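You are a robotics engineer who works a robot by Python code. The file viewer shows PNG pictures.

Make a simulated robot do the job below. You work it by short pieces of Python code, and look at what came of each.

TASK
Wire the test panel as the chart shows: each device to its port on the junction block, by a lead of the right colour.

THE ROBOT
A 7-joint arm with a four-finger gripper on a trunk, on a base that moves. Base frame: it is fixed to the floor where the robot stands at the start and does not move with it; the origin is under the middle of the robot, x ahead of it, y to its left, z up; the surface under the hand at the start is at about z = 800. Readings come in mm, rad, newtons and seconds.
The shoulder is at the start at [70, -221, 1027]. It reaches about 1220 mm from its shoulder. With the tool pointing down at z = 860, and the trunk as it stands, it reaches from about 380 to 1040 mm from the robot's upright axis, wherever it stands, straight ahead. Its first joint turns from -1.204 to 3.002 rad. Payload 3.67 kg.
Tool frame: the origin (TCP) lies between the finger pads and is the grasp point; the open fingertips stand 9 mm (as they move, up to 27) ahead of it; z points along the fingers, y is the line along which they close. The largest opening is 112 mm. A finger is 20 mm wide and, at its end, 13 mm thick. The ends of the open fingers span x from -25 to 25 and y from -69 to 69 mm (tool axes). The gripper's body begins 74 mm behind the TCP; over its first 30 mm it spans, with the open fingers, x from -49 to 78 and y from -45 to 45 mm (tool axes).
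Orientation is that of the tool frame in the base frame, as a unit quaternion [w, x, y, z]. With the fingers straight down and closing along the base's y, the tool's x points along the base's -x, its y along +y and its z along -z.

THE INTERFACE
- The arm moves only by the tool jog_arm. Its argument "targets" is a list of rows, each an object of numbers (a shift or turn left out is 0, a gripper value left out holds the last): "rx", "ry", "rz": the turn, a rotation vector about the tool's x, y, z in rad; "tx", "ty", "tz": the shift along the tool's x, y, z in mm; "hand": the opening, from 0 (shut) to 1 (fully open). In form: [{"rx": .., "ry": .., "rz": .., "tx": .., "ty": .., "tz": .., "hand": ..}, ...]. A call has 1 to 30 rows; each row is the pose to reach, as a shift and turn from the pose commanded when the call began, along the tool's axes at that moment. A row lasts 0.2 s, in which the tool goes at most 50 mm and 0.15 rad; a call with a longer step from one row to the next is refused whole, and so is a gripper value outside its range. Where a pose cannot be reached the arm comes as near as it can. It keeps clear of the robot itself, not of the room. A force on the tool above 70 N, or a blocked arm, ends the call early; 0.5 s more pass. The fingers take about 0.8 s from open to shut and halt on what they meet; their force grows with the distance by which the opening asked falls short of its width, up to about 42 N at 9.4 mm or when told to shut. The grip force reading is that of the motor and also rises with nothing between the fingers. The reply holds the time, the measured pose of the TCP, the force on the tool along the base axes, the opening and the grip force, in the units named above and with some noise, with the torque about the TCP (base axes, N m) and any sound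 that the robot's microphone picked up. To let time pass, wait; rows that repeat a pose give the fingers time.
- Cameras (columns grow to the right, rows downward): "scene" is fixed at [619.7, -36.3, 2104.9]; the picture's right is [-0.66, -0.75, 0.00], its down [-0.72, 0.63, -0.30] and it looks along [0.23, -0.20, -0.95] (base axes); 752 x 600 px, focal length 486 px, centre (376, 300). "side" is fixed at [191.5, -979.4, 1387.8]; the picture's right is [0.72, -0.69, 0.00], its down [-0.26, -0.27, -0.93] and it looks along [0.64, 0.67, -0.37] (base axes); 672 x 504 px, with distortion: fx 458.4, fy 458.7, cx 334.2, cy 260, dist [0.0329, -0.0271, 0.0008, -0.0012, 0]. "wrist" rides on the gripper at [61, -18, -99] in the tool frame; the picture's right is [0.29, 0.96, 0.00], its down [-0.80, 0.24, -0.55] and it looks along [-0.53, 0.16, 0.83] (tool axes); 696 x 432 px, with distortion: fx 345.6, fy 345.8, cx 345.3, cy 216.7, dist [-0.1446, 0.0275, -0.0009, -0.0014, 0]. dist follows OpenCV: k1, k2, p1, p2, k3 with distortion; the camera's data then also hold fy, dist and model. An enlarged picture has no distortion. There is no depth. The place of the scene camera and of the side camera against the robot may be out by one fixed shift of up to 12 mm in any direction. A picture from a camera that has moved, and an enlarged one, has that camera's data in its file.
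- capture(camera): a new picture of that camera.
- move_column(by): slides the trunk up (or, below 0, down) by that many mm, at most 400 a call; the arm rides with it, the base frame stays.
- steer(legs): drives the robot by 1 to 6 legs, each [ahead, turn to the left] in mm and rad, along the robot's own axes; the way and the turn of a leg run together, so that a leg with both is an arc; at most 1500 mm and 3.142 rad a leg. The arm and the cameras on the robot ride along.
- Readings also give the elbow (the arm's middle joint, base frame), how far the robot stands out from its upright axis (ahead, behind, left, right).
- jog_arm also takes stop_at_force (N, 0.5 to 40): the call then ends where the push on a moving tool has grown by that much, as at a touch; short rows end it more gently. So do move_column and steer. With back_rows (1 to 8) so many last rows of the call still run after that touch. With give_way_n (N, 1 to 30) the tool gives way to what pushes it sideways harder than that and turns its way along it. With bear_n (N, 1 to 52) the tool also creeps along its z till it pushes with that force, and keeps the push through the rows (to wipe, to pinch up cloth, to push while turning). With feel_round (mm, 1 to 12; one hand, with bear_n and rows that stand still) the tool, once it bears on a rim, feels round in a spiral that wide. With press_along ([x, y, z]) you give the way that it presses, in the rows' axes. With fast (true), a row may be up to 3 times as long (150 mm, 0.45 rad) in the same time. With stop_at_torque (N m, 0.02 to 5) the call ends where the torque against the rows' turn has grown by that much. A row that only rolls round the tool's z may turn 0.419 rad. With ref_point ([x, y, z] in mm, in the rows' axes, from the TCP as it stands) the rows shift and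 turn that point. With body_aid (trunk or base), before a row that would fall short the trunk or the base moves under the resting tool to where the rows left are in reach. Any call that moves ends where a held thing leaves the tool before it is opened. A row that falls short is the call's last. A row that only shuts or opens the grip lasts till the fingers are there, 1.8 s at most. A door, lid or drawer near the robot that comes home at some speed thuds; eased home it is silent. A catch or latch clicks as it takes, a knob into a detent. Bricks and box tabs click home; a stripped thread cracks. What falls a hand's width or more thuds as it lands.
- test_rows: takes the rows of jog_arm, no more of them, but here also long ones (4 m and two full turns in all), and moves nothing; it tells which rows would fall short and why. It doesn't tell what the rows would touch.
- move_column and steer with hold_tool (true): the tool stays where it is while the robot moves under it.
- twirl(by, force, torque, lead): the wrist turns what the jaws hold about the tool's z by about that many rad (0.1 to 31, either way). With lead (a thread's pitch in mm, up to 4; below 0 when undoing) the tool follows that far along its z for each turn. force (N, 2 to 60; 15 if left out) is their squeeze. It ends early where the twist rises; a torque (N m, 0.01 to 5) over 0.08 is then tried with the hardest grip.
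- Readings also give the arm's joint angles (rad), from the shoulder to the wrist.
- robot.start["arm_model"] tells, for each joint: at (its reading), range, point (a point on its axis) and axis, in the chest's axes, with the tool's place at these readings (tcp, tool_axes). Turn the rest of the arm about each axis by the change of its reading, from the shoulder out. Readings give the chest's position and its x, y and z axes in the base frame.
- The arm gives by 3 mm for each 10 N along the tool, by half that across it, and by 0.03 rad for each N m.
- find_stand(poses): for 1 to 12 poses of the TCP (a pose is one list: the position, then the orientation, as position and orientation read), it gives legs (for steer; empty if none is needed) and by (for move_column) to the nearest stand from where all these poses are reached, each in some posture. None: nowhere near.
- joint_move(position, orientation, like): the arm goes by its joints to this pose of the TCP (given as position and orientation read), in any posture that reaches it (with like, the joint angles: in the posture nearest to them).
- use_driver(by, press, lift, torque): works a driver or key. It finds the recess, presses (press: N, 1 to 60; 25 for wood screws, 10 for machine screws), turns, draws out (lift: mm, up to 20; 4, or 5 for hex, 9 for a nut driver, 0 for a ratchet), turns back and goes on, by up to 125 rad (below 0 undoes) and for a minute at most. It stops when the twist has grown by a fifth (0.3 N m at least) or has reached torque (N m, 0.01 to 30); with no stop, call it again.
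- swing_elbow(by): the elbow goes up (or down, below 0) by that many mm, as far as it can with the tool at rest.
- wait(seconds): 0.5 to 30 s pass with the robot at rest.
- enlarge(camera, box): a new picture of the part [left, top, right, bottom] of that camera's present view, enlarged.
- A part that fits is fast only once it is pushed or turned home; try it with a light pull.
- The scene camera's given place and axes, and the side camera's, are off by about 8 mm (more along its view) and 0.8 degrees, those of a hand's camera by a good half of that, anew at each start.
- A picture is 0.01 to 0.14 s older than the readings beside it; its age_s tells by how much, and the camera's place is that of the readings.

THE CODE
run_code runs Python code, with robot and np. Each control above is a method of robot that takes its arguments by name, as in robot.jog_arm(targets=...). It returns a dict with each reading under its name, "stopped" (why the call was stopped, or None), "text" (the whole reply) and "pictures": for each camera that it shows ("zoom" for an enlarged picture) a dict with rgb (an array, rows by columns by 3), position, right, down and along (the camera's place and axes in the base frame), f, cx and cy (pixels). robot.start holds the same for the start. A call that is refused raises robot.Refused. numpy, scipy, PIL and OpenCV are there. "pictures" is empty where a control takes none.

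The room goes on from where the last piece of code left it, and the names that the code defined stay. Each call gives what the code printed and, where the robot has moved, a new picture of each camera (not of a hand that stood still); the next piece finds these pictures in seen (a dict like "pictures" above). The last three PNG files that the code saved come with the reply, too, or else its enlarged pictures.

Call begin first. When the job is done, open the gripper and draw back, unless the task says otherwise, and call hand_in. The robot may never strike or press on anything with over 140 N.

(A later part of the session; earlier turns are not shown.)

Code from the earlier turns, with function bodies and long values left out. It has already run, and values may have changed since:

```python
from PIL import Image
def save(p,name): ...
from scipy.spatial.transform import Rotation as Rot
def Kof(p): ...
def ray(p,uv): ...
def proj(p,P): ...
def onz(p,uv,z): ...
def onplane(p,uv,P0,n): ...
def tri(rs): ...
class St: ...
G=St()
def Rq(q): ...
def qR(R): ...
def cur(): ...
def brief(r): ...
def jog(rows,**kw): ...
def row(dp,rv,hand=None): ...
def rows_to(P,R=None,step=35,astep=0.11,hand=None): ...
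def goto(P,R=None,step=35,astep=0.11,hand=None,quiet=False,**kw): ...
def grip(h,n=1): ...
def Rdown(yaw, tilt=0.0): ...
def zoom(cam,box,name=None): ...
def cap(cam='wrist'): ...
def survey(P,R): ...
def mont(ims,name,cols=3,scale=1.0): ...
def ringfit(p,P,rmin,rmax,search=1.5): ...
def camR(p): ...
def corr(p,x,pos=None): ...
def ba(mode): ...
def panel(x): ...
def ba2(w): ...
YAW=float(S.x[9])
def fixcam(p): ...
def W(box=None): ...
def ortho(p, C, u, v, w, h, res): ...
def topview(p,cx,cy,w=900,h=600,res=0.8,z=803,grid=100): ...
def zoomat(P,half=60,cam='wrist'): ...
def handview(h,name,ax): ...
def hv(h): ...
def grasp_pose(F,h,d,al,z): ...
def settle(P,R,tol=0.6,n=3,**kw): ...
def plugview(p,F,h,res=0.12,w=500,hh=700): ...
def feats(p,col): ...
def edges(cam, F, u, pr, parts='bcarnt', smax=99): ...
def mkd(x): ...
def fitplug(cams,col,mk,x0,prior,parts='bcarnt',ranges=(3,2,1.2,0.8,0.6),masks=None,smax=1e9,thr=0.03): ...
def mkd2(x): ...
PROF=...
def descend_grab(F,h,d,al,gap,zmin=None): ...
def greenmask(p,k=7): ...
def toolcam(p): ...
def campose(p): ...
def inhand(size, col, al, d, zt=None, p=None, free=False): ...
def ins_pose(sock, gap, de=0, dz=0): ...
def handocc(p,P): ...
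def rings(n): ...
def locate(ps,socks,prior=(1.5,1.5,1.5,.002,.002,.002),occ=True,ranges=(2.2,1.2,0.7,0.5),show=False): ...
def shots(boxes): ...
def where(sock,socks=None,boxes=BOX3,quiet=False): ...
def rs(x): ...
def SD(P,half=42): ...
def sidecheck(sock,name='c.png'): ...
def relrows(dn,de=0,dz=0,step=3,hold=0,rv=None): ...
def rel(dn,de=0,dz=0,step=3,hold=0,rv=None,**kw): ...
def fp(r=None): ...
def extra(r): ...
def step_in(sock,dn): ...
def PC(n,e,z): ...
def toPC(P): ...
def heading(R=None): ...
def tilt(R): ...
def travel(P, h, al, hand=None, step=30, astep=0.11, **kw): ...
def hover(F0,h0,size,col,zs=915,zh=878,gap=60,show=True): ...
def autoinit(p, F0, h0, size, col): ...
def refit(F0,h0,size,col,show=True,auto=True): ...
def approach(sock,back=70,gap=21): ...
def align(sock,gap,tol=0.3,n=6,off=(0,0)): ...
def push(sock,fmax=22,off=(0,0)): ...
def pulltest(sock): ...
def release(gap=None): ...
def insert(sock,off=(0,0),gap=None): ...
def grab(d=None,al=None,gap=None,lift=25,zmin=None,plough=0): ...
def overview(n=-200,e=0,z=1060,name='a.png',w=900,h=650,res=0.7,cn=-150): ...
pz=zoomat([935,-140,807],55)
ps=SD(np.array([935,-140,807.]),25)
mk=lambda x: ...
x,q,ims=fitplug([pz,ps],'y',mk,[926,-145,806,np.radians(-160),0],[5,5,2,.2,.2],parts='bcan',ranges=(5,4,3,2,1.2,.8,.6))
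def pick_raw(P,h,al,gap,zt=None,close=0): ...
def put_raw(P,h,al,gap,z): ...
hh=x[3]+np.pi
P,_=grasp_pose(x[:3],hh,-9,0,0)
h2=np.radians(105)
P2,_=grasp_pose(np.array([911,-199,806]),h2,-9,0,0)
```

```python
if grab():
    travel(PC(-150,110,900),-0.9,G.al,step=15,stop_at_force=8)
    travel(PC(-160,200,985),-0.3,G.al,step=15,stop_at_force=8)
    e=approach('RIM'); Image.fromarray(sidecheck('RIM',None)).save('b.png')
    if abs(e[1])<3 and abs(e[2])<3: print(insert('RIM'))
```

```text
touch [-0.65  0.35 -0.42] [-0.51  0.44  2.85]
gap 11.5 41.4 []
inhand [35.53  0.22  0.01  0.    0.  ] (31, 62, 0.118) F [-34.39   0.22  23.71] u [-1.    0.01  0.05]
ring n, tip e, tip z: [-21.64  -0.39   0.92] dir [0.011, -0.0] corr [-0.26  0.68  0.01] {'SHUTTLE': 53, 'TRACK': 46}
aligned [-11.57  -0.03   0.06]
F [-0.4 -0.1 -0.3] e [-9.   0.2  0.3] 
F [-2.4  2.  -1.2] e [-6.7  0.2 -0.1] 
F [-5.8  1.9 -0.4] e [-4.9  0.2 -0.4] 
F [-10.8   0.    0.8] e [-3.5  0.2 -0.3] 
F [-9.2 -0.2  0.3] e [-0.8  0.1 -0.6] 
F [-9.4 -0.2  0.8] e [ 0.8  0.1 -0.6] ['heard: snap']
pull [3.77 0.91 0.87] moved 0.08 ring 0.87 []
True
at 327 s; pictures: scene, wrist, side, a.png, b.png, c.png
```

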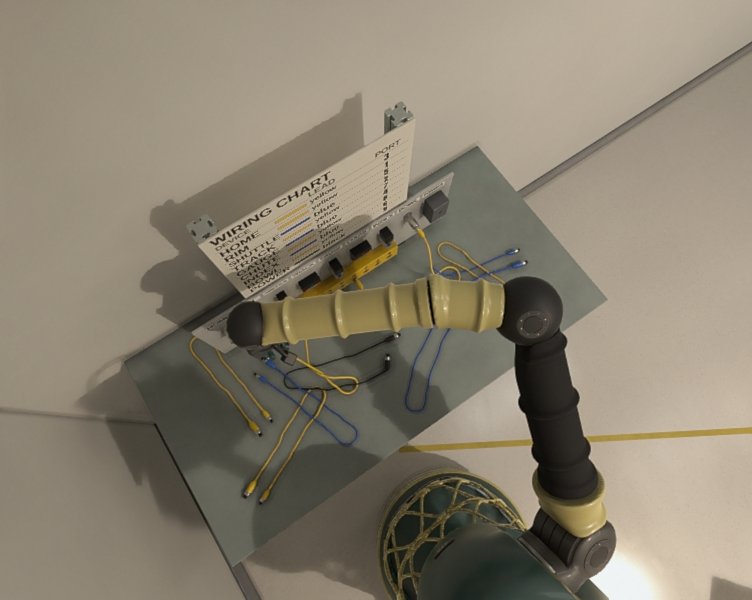

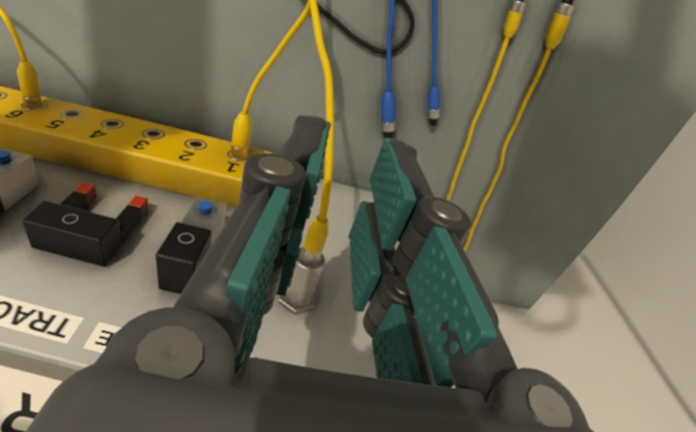

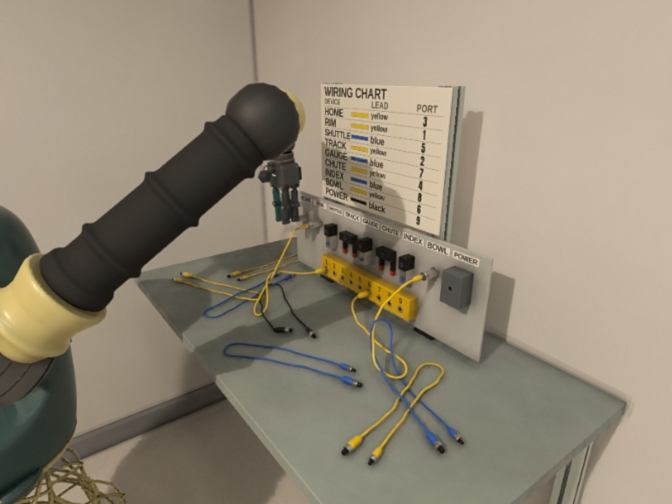

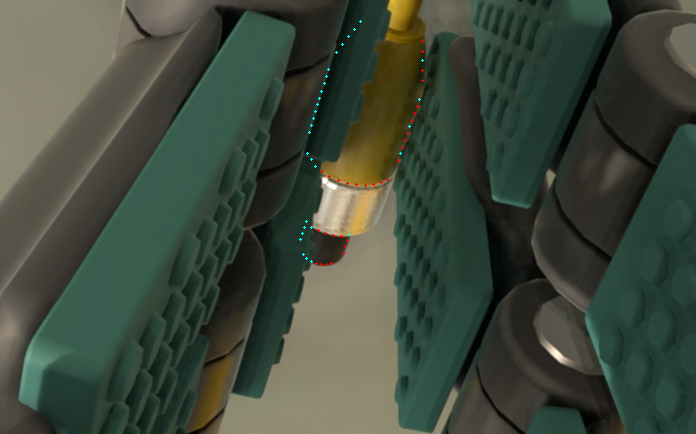

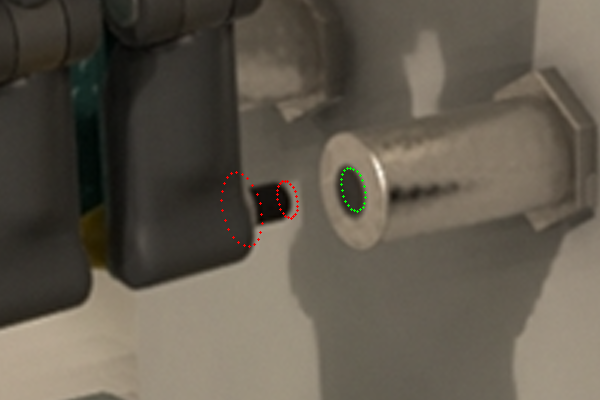

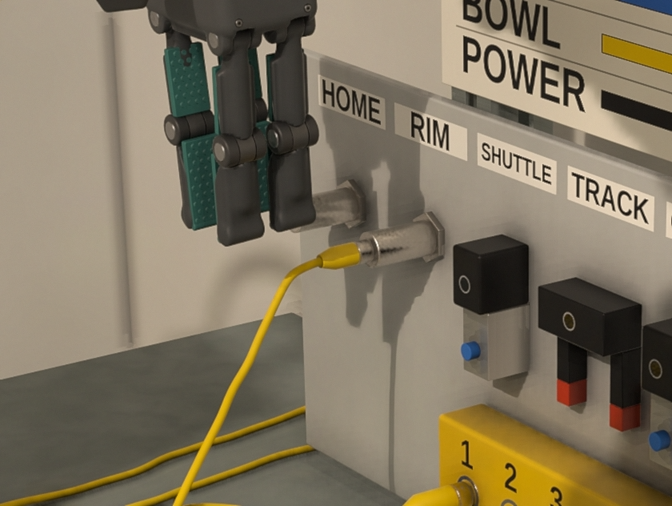

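```python
travel(PC(-200,200,1050),YAW,0.05,step=20,stop_at_force=8)
p=overview(-240,110,1040,res=0.55,cn=-170)
pz=zoomat([840,-80,810],70); save(pz,'b.png')
save(SD(np.array([840,-80,830.]),50),'c.png')
```

```text
at 334 s; pictures: scene, wrist, side, a.png, b.png, c.png
```

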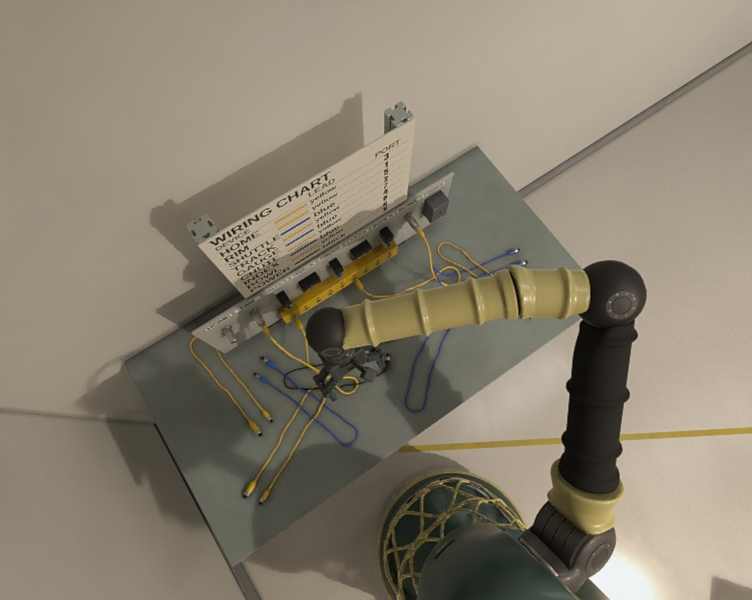

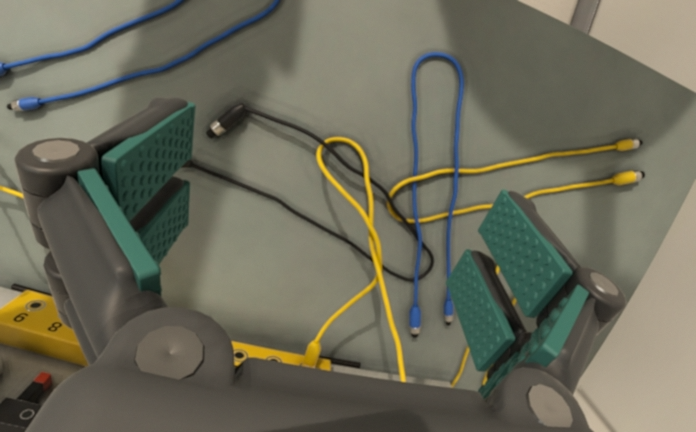

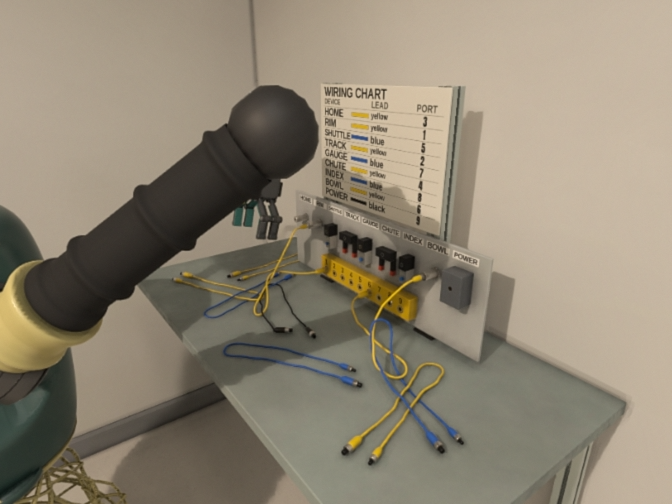

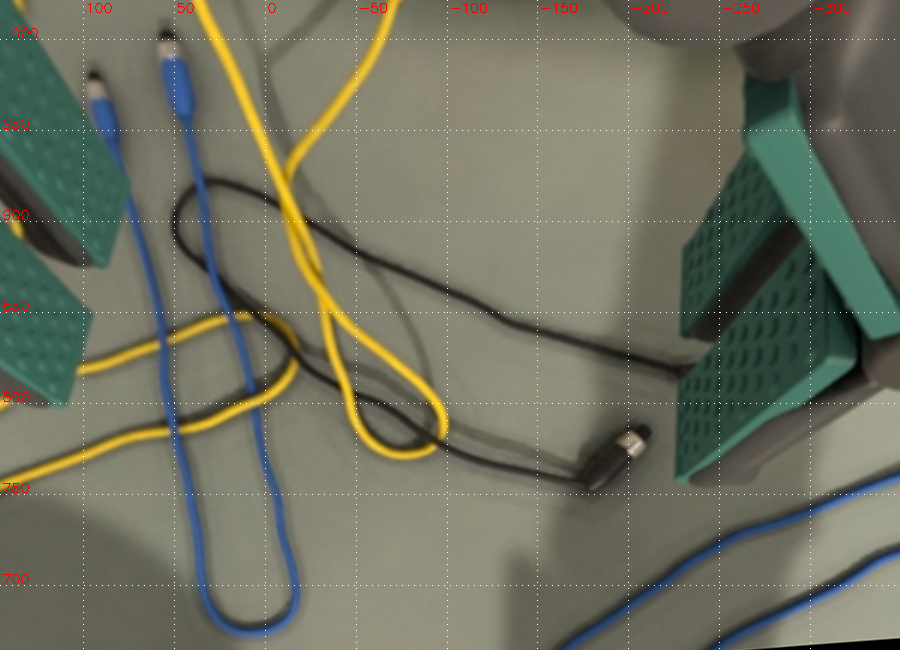

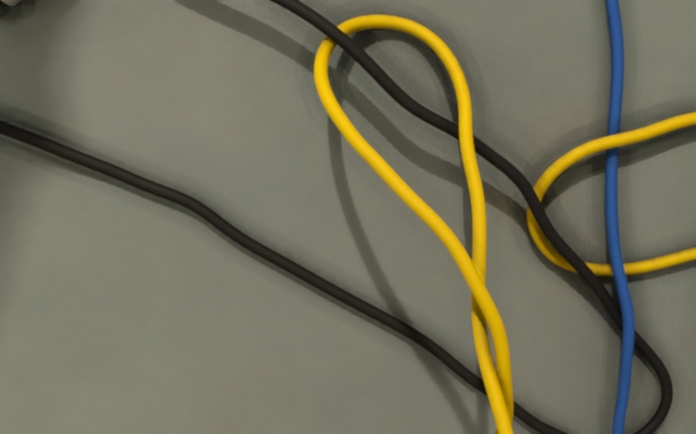

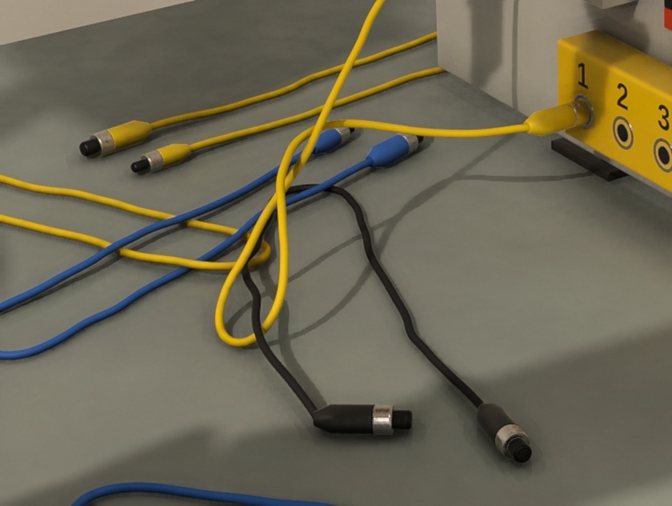

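```python
ps=SD(np.array([840,-80,830.]),50)
def curve3d(p1,pts1,p2,poly2):
    poly2=np.array(poly2,float); out=[]
    dense=np.concatenate([np.linspace(a,b,30) for a,b in zip(poly2[:-1],poly2[1:])]); rs=[ray(p2,u) for u in dense]
    for u in pts1:
        r1=ray(p1,u); c=[tri([r1,r]) for r in rs]; P,e=min(c,key=lambda t:t[1][0]); out.append(P); print(u,P.round(0),e)
    return out
rs_=curve3d(pz,[(321,70),(330,110),(360,150),(400,192),(450,245),(485,300)],ps,[(250,341),(270,325),(283,290),(284,250),(280,200),(288,165),(305,135)])
ls_=curve3d(pz,[(440,45),(463,95),(470,170),(478,250)],ps,[(232,340),(219,320),(226,290),(250,240),(275,205),(300,170)])
```

```text
(321, 70) [788. -98. 822.] [0.08, 0.08]
(330, 110) [797. -94. 839.] [0.04, 0.04]
(360, 150) [805. -83. 852.] [0.03, 0.03]
(400, 192) [813. -71. 864.] [0.04, 0.04]
(450, 245) [827. -54. 864.] [0.03, 0.03]
(485, 300) [841. -41. 870.] [0.0, 0.0]
(440, 45) [777. -60. 805.] [0.61, 0.61]
(463, 95) [790. -50. 816.] [0.14, 0.14]
(470, 170) [810. -47. 838.] [0.1, 0.1]
(478, 250) [831. -43. 852.] [0.1, 0.1]
at 334 s; pictures: 659_zoom.png
```

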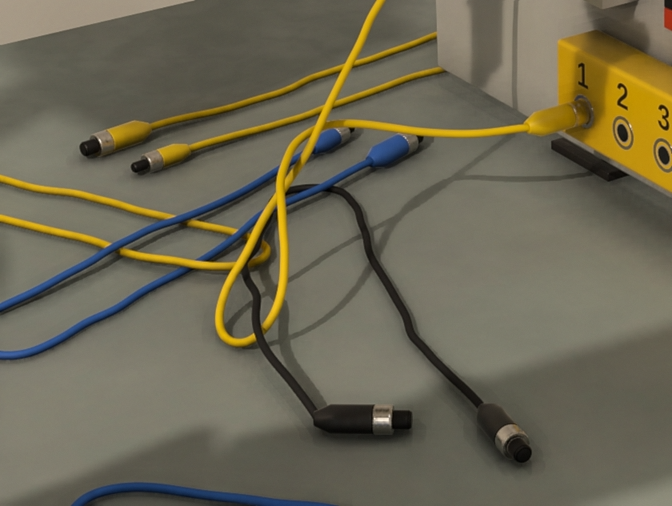

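```python
hh=np.radians(135)
travel([785,-208,960],hh,0.0,hand=55/112); travel([785,-208,885],hh,0.0,step=15)
G.last=robot.wait(seconds=0.5)
pz=zoomat([770,-192,807],60)
x,q,ims=fitplug([pz],'k',lambda x:(np.array([x[0],x[1],807.25]),hv(x[2]),PROF['L']),[780,-205,np.radians(-45)],[5,5,.2],parts='bcan',ranges=(5,4,3,2,1.2,.8,.6)); print(x,q)
mont(ims,'a.png',1); Image.fromarray(topview(W(),780,-170,700,500,0.3,z=805,grid=20)).save('b.png')
```

```text
[ 780.14 -204.46   -0.79] (39, 50, 0.125)
at 342 s; pictures: scene, wrist, side, a.png, b.png
```

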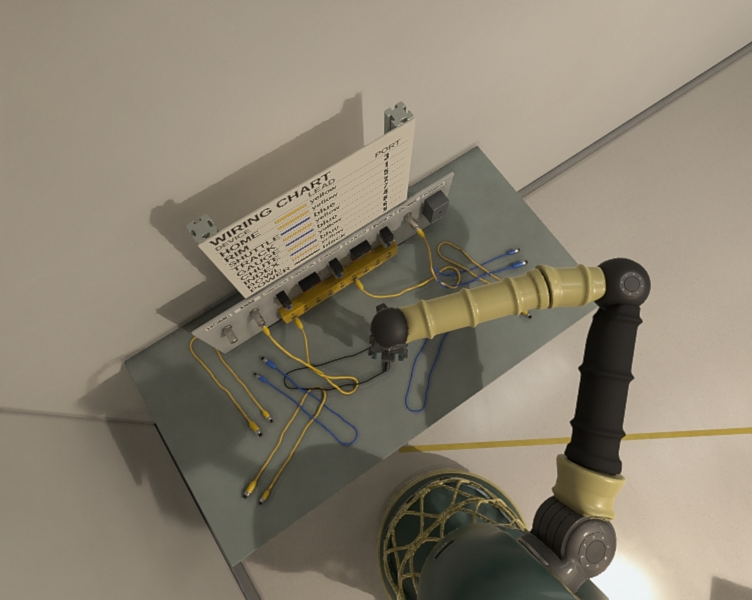

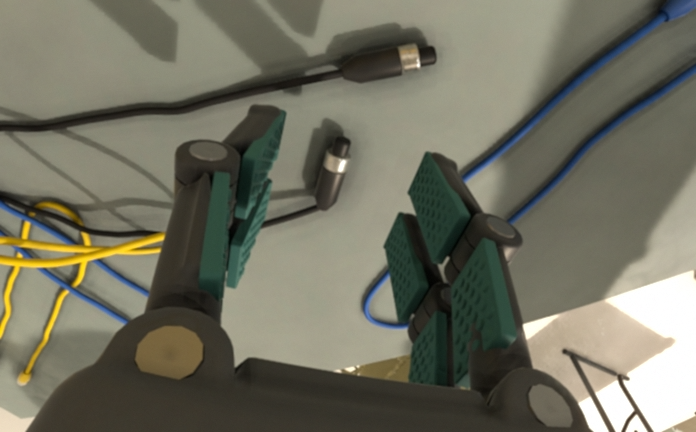

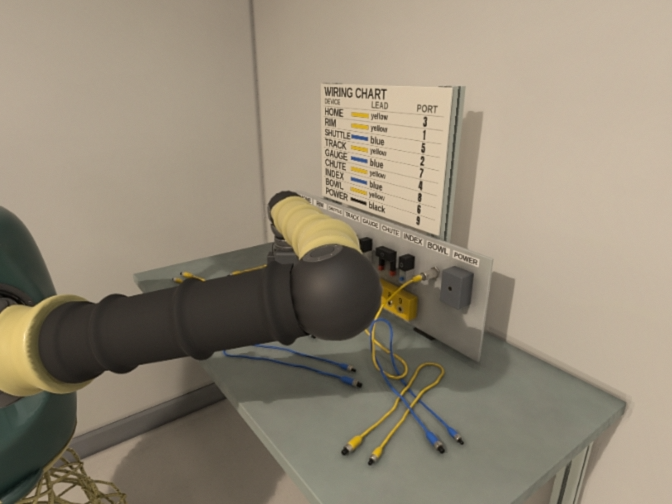

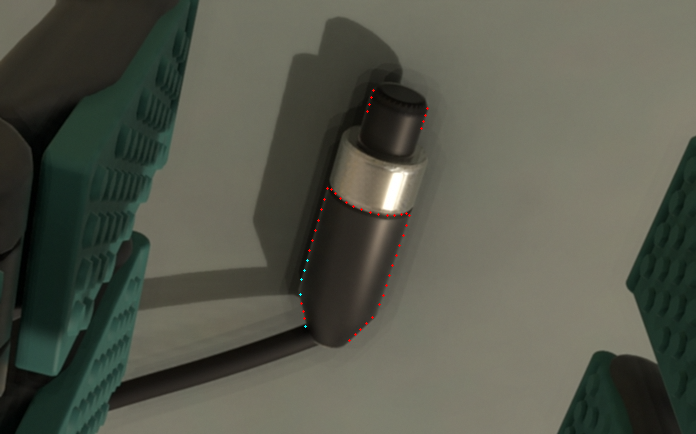

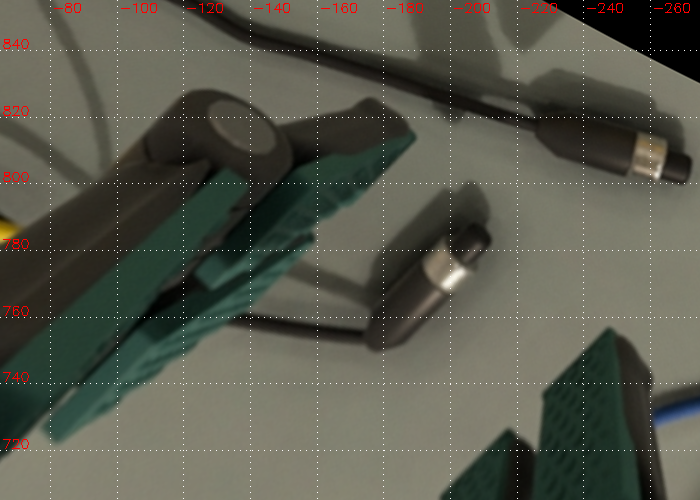

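```python
hh=x[2]+np.pi; P,_=grasp_pose(np.r_[x[:2],807],hh,-26,0,0)
pick_raw(P,hh,0,23)
travel(cur()[0]+[0,0,8],hh,0,step=6)
h2=np.radians(72); P2,_=grasp_pose(np.array([760,-147,806]),h2,-26,0,0)
travel(np.r_[P2[:2],836],h2,0,step=8,astep=0.09,stop_at_force=8)
save(SD(np.array([800,-80,830.]),45),'c.png')
```

```text
pick [-0.53 -1.75 -0.8 ] [ 0.01 -0.1  -0.04] gap 14.0 41.4
at 352 s; pictures: scene, wrist, side, c.png
```

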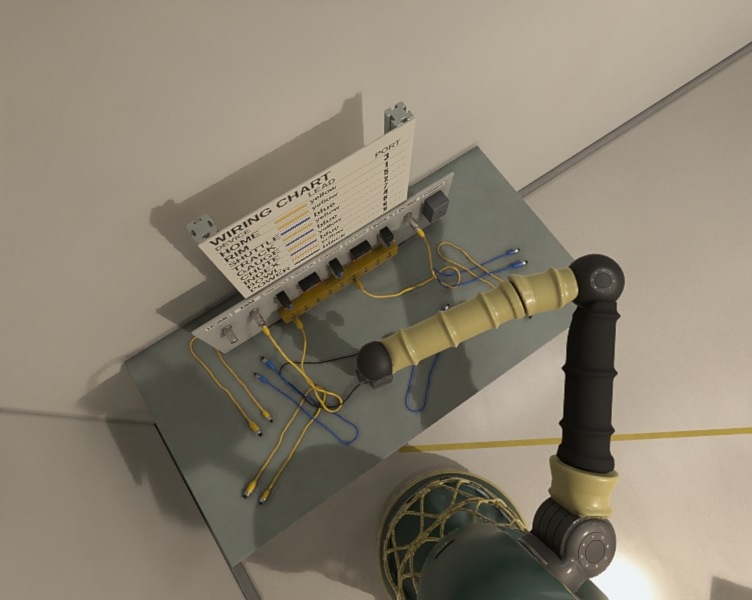

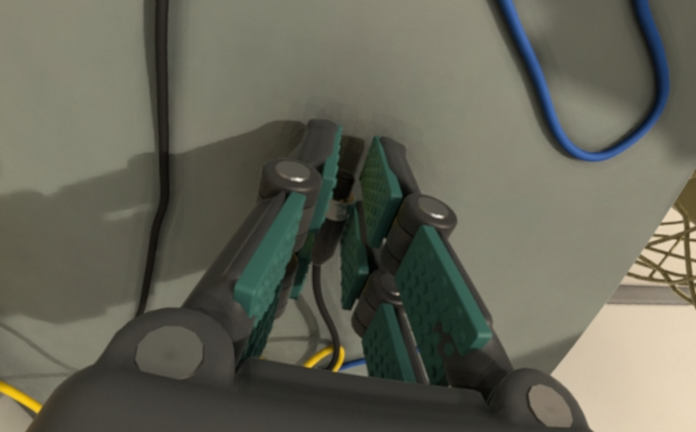

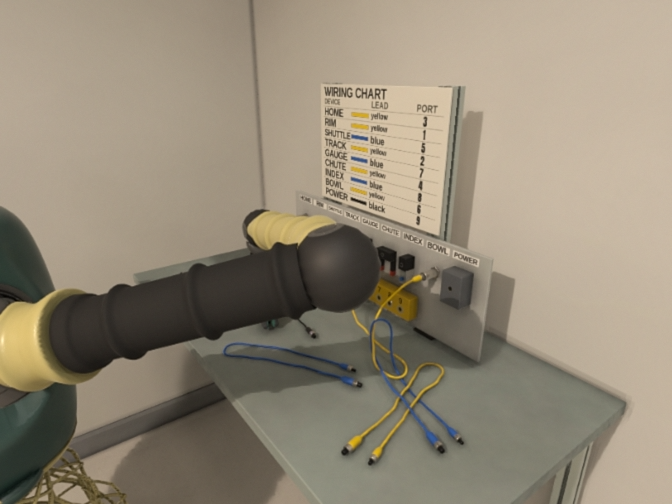

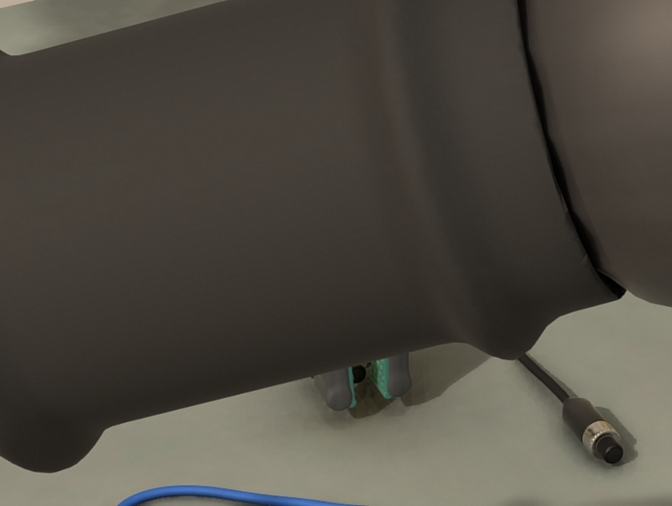

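```python
put_raw(P2,h2,0,26,828.8)
travel(np.r_[P2[:2],1000],h2,0)
p=overview(-280,170,1020,res=0.45,cn=-190)
print(G.last['elbow'],G.last['joint angles'])
pz=zoomat([810,-50,820],70); save(pz,'b.png')
ps=SD(np.array([820,-50,830.]),40); save(ps,'c.png')
```

```text
[-0.02  0.37  0.39]
[580.0, -467.3, 1300.4] [2.3, 0.553, 1.154, 1.916, -0.75, -1.464, 1.262]
at 360 s; pictures: scene, wrist, side, a.png, b.png, c.png
```

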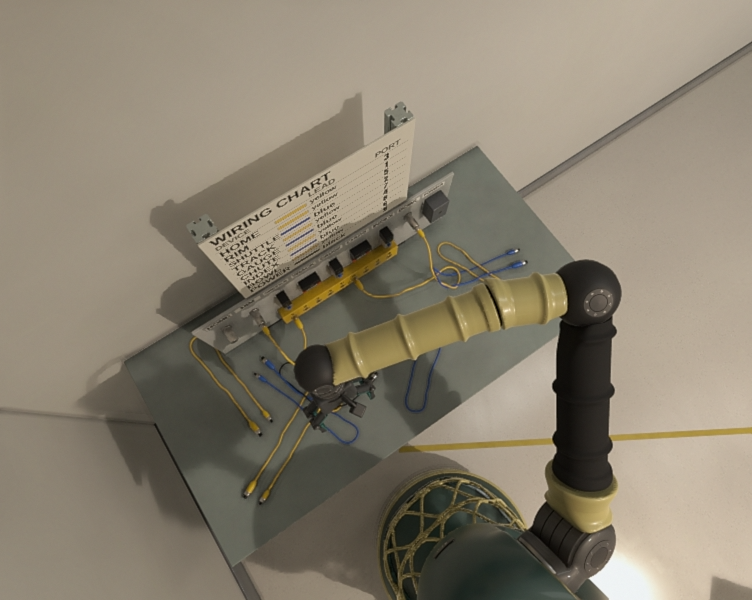

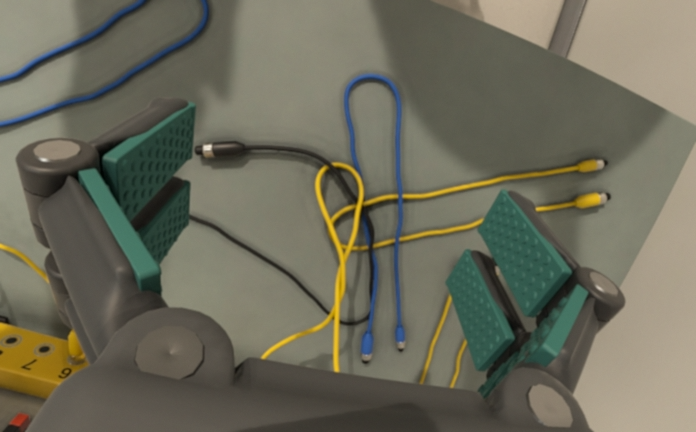

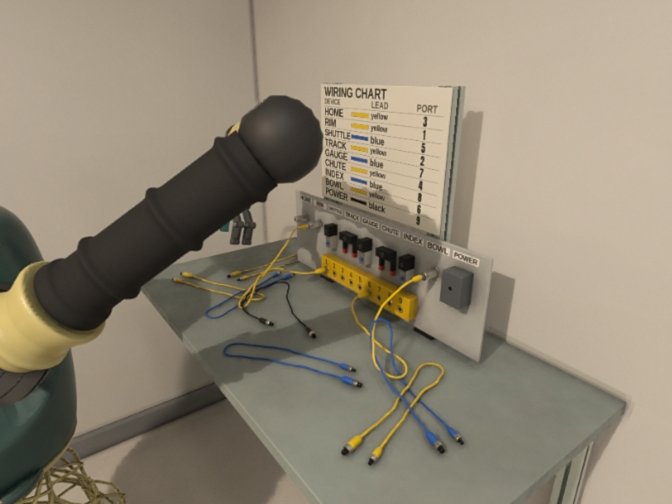

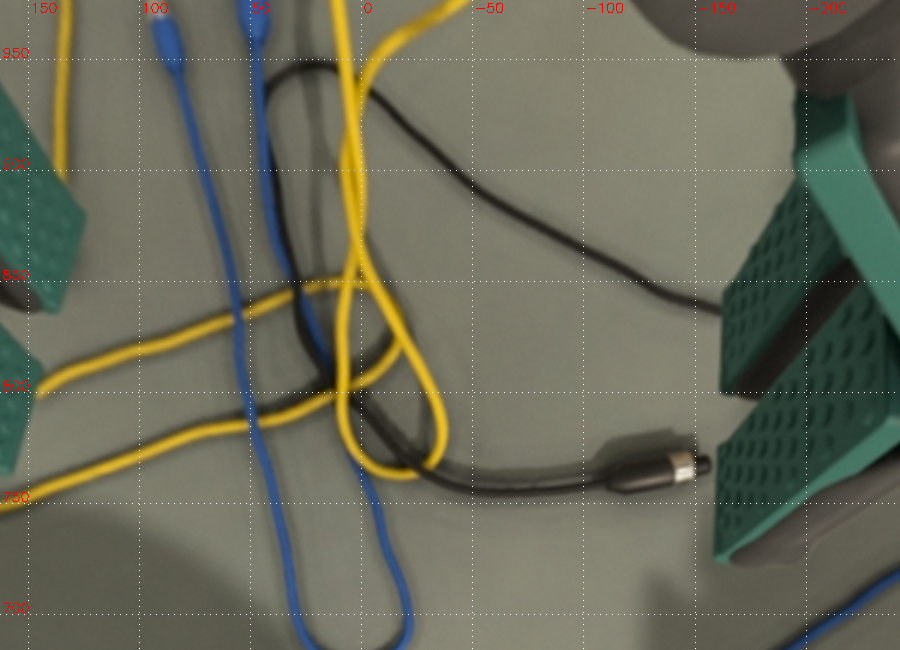

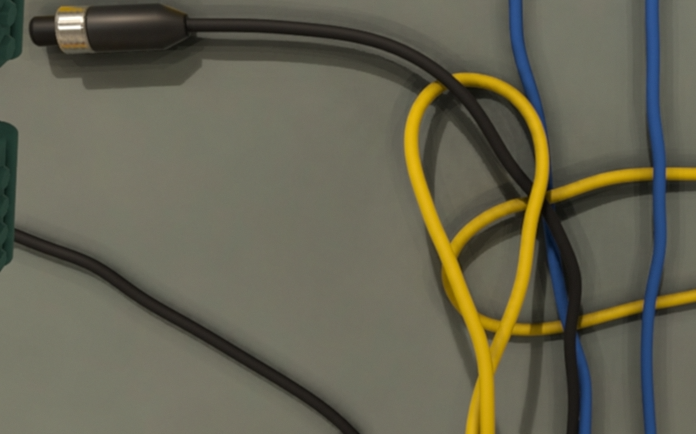

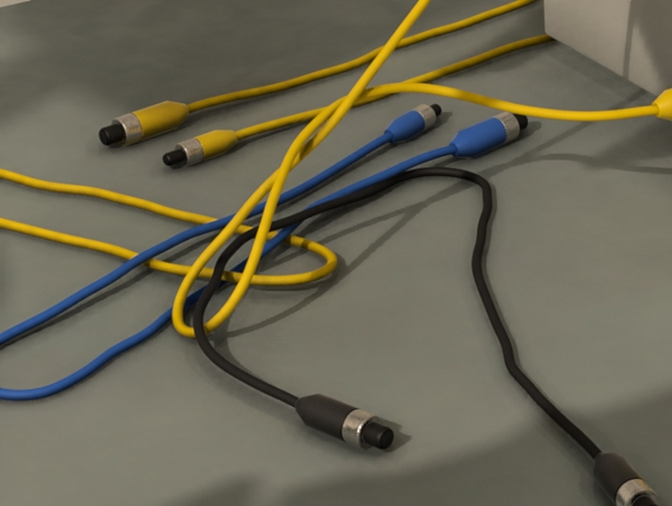

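```python
rs_=curve3d(pz,[(418,105),(411,150),(422,200),(445,255),(465,300),(483,345)],ps,[(200,332),(225,312),(245,280),(262,235),(278,180),(300,148),(330,110)])
ls_=curve3d(pz,[(525,100),(541,160),(532,220),(518,290)],ps,[(185,331),(178,312),(192,275),(225,232),(270,185),(310,148)])
```

```text
(418, 105) [772. -35. 816.] [0.05, 0.05]
(411, 150) [783. -36. 829.] [0.07, 0.07]
(422, 200) [794. -31. 841.] [0.04, 0.04]
(445, 255) [807. -22. 852.] [0.09, 0.09]
(465, 300) [817. -15. 859.] [0.09, 0.09]
(483, 345) [830.  -8. 862.] [0.09, 0.09]
(525, 100) [768.  -1. 804.] [0.72, 0.72]
(541, 160) [784.   6. 816.] [0.09, 0.09]
(532, 220) [800.   5. 830.] [0.02, 0.02]
(518, 290) [818.   2. 844.] [0.05, 0.05]
at 360 s; pictures: none, as the robot has not moved
```

```python
hh=np.radians(34); C=np.array([802,-26,0])-hv(hh)*15
travel(np.r_[C[:2],940],hh,0,hand=18/112); grip(18/112)
travel(np.r_[C[:2],885],hh,0,step=12); settle(np.r_[C[:2],885],Rdown(hh,0),n=2)
travel(np.r_[C[:2],864],hh,0,step=6,stop_at_force=5)
save(W([230,120,430,330]),'a.png')
r=grip(0,2); brief(r)
if r['finger_gap']>2:
    travel(np.r_[C[:2]+[-4,-60],867],hh-0.2,0,step=25)
    travel(np.r_[C[:2]+[2,-115],872],hh-0.4,0,step=20); brief(G.last)
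    save(SD(np.array([800,-110,830.]),45),'c.png')
```

```text
t 366.4 pos [790.4, -36.3, 863.5] q [0.001, -0.295, 0.956, 0.001] F [0.0, 1.0, -0.3] gap 3.8 gf 41.5 stop None
t 368.6 pos [791.6, -151.4, 871.5] q [0.002, -0.1, 0.995, 0.0] F [0.9, -1.0, -0.1] gap 3.6 gf 42.1 stop None
at 369 s; pictures: scene, wrist, side, a.png, c.png
```

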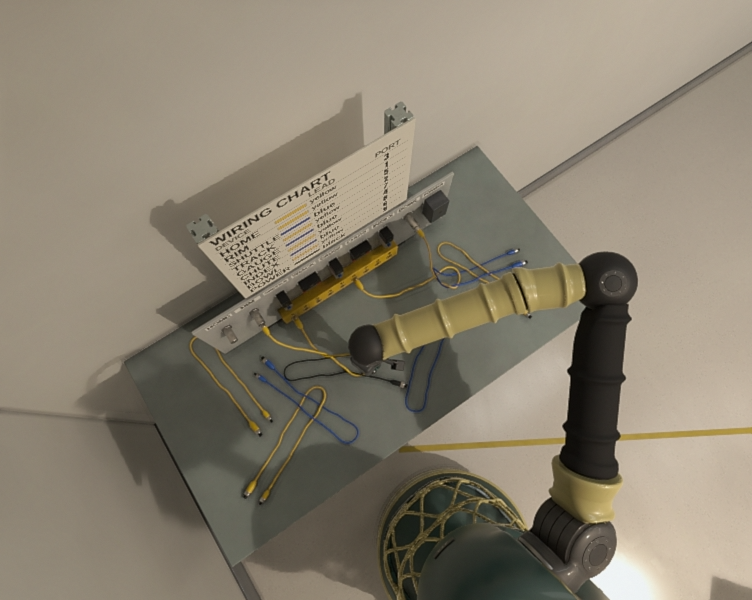

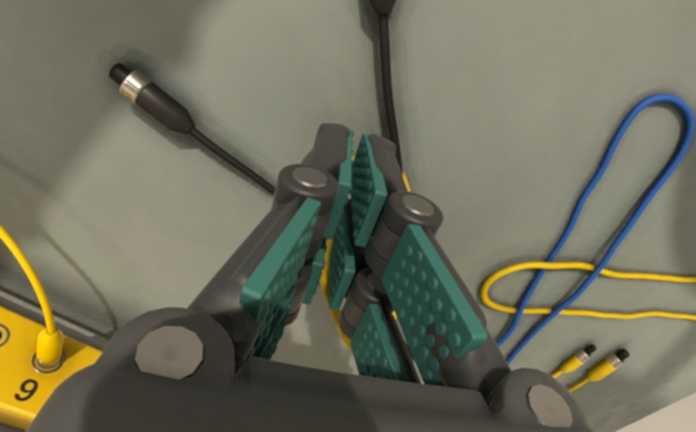

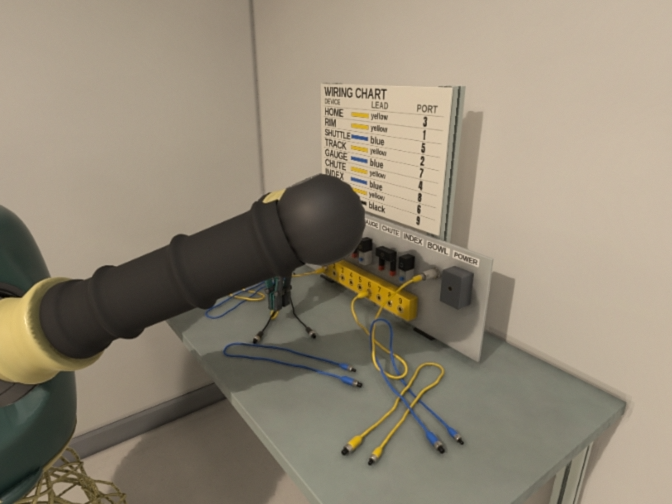

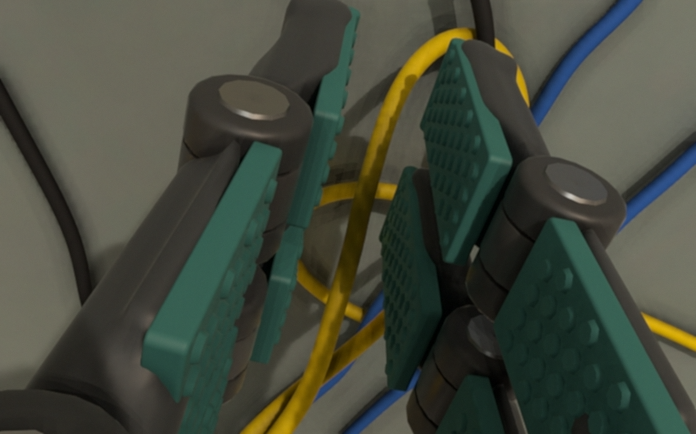

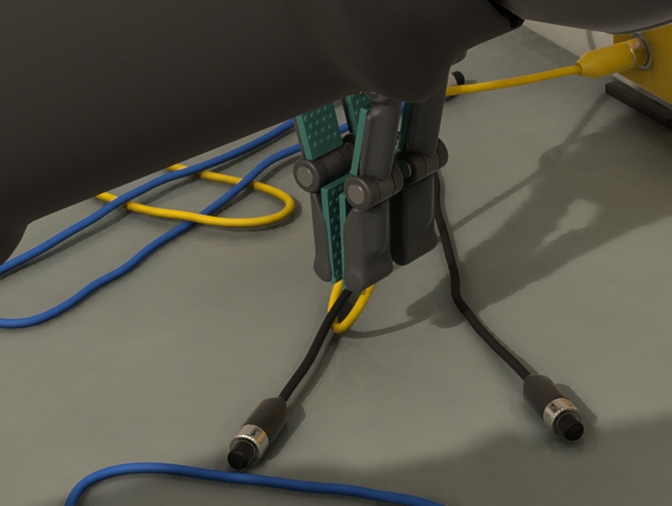

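```python
travel(cur()[0]+[0,0,-6],G.h,0,step=6)
grip(22/112); travel(cur()[0]+[0,0,90],G.h,0,step=15)
p=overview(-270,140,1020,res=0.45,cn=-190)
pz=zoomat([810,-70,820],85); save(pz,'b.png')
ps=SD(np.array([820,-80,830.]),45); save(ps,'c.png')
```

```text
at 374 s; pictures: scene, wrist, side, a.png, b.png, c.png
```

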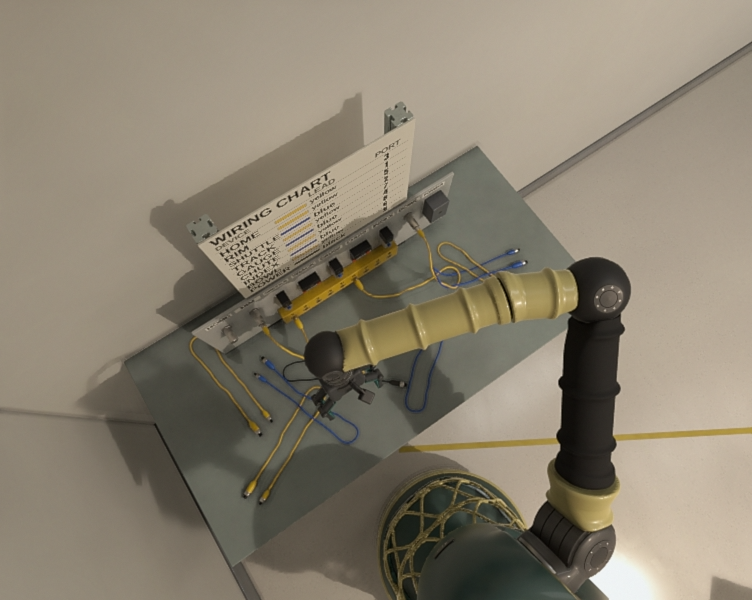

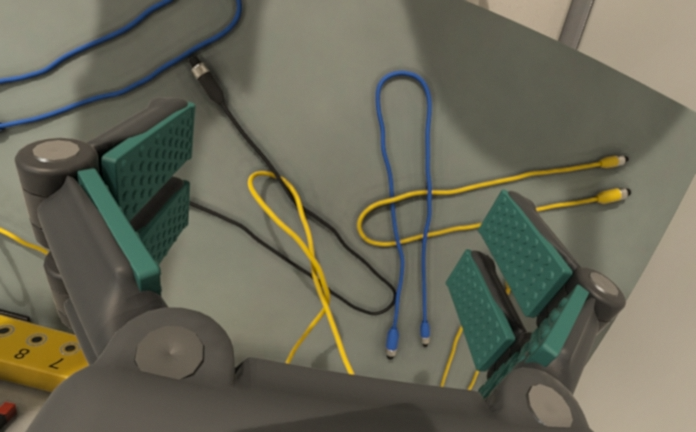

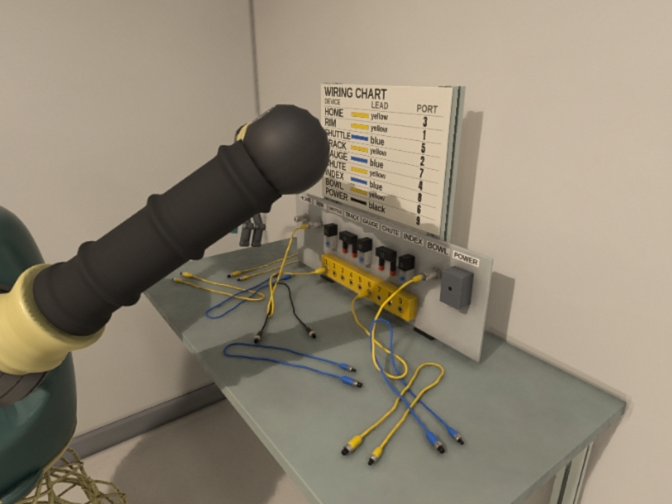

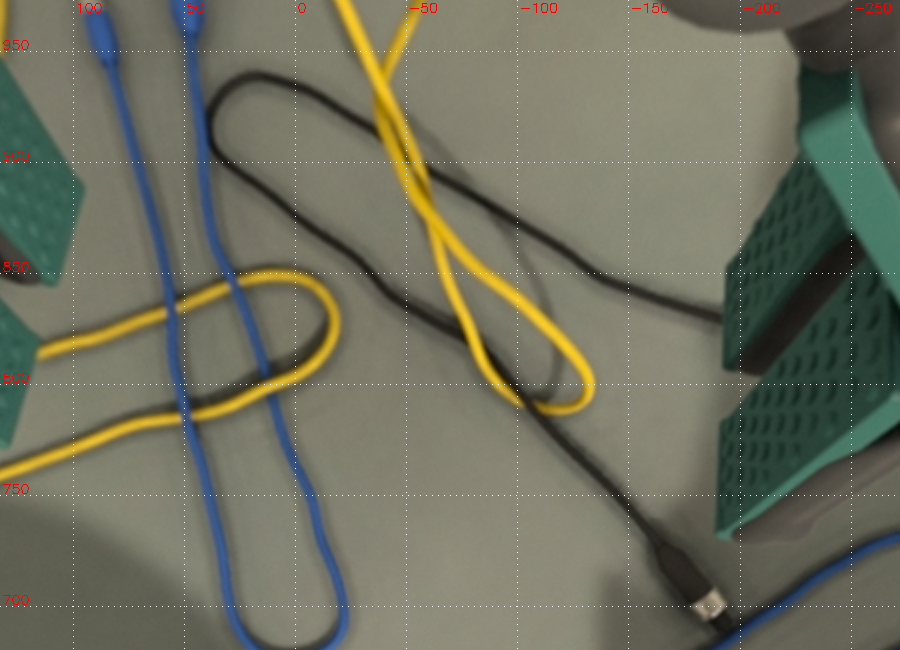

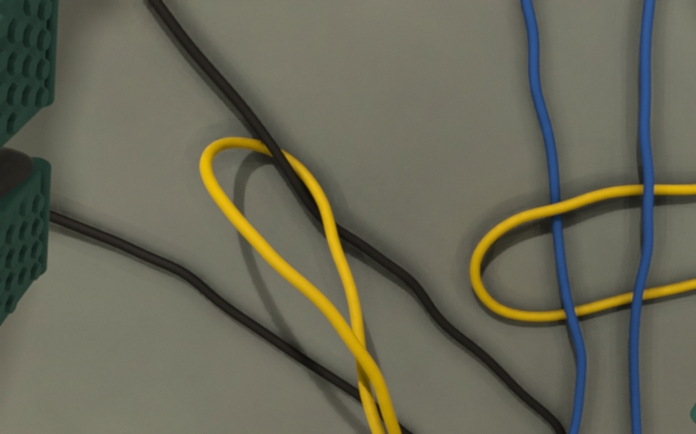

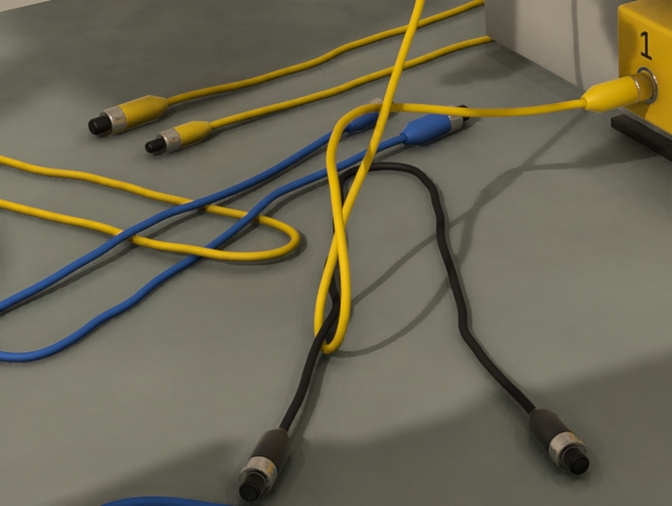

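```python
hh=np.radians(51); C=np.array([876,-2,0.])
travel([800,0,1000],hh,0,hand=16/112); grip(16/112)
travel([850,10,930],hh,0,step=15,stop_at_force=6)
travel([872,2,880],hh,0,step=10,stop_at_force=6)
pick_raw(C,hh,0,16)
save(W([200,60,460,330]),'a.png')
if 2<G.last['finger_gap']<6:
    travel([850,20,900],hh,0,step=12,stop_at_force=5)
    travel([810,50,1010],hh,0,step=12,stop_at_force=5); brief(G.last)
    save(SD(np.array([820,-30,900.]),70),'c.png')
```

```text
pick [-0.7  0.3  0.4] [ 0.06 -0.16 -0.1 ] gap 0.9 41.7
at 389 s; pictures: scene, wrist, side, a.png
```

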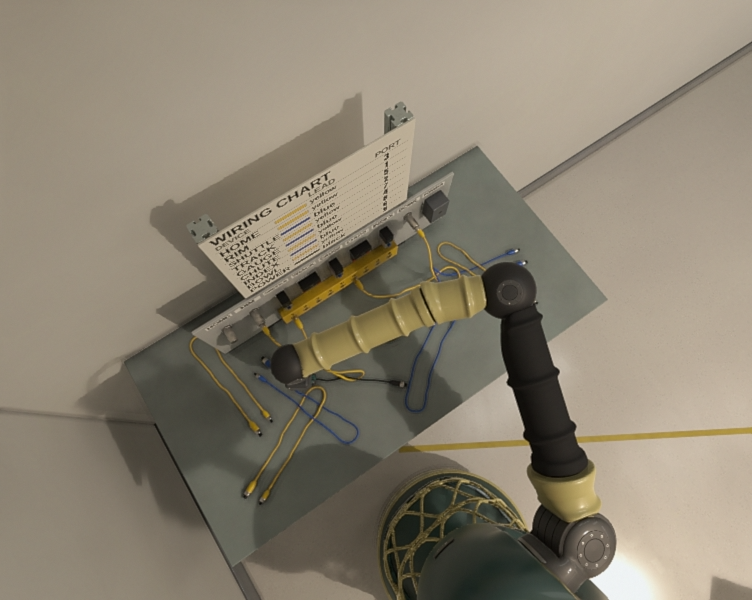

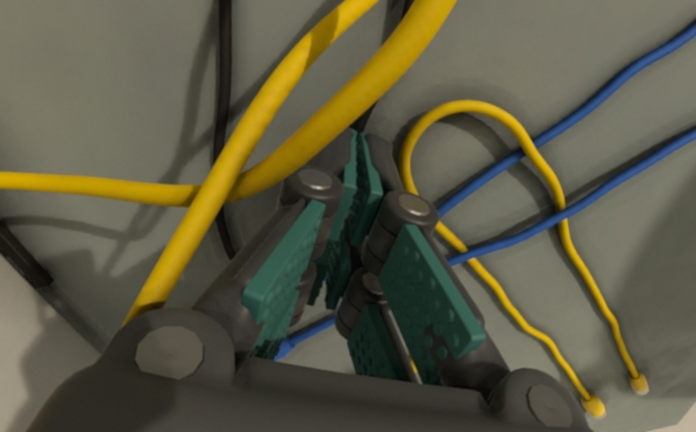

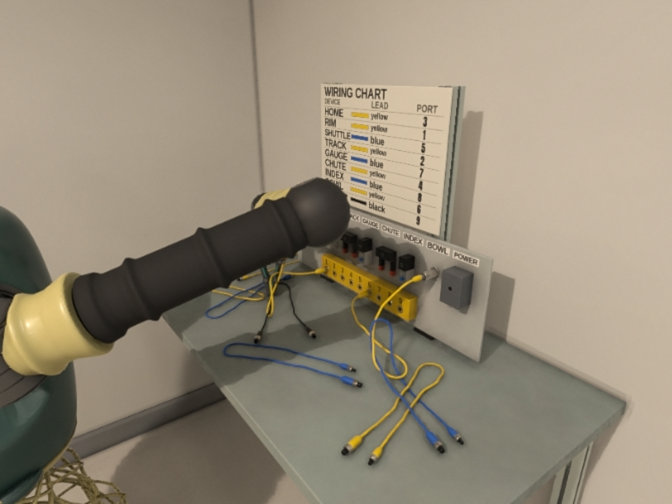

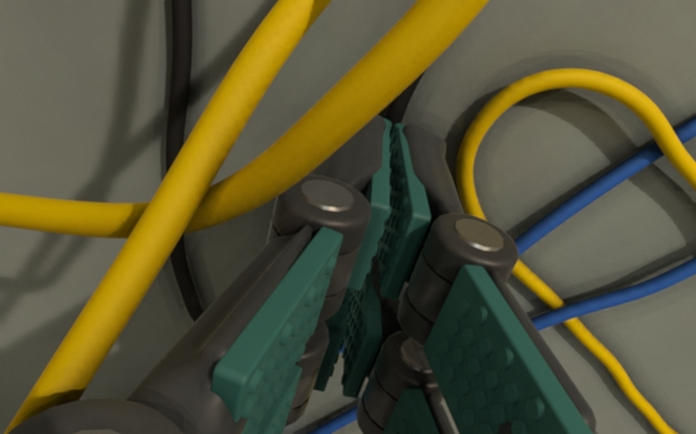

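```python
rel(0,0,4); grip(13/112)
def touchdown(fz=2.0,n=9):
    for i in range(n):
        r=rel(0,0,-1.2,step=2,hold=2)
        if fp()[2]>fz: break
    print('touch',r['position'],fp())
save(W([230,90,450,300]),'b.png')
touchdown(3.5)
r=grip(0,2); brief(r)
save(W([230,90,450,300]),'a.png')
if 2<G.last['finger_gap']<6:
    travel([850,20,900],hh,0,step=12,stop_at_force=8)
    travel([810,50,1010],hh,0,step=12,stop_at_force=5); brief(G.last)
    save(SD(np.array([820,-30,900.]),70),'c.png')
```

```text
touch [876.0, -2.8, 826.6] [ 0.35 -0.91  5.39]
t 395.6 pos [876.0, -1.8, 826.8] q [0.001, -0.432, 0.902, 0.001] F [1.2, 0.1, 2.5] gap 4.6 gf 41.5 stop None
t 396.5 pos [875.8, -1.8, 827.0] q [0.0, -0.432, 0.902, 0.003] F [0.4, -0.4, 1.6] gap 4.6 gf 44.6 stop stopped in row 1: the force on the tool changed by as much as was asked; the commanded pose now lies on the row's line, as far along as the tool got
["stopped in row 1: the force on the tool changed by as much as was asked; the commanded pose now lies on the row's line, as far along as the tool got"] [1.941, 0.468, 1.182, 1.789, -1.283, -1.297, 0.321]
Traceback (most recent call last):
  File "code50", line 12, in <module>
    travel([850,20,900],hh,0,step=12,stop_at_force=8)
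    ~~~~~~^^^^^^^^^^^^^^^^^^^^^^^^^^^^^^^^^^^^^^^^^^^
  File "code30", line 19, in travel
    if r['stopped'] or any('reach' in l for l in extra(r)): raise Exception('travel stopped')
                                                            ^^^^^^^^^^^^^^^^^^^^^^^^^^^^^^^^^
Exception: travel stopped
at 397 s; pictures: scene, wrist, side, b.png, a.png
```

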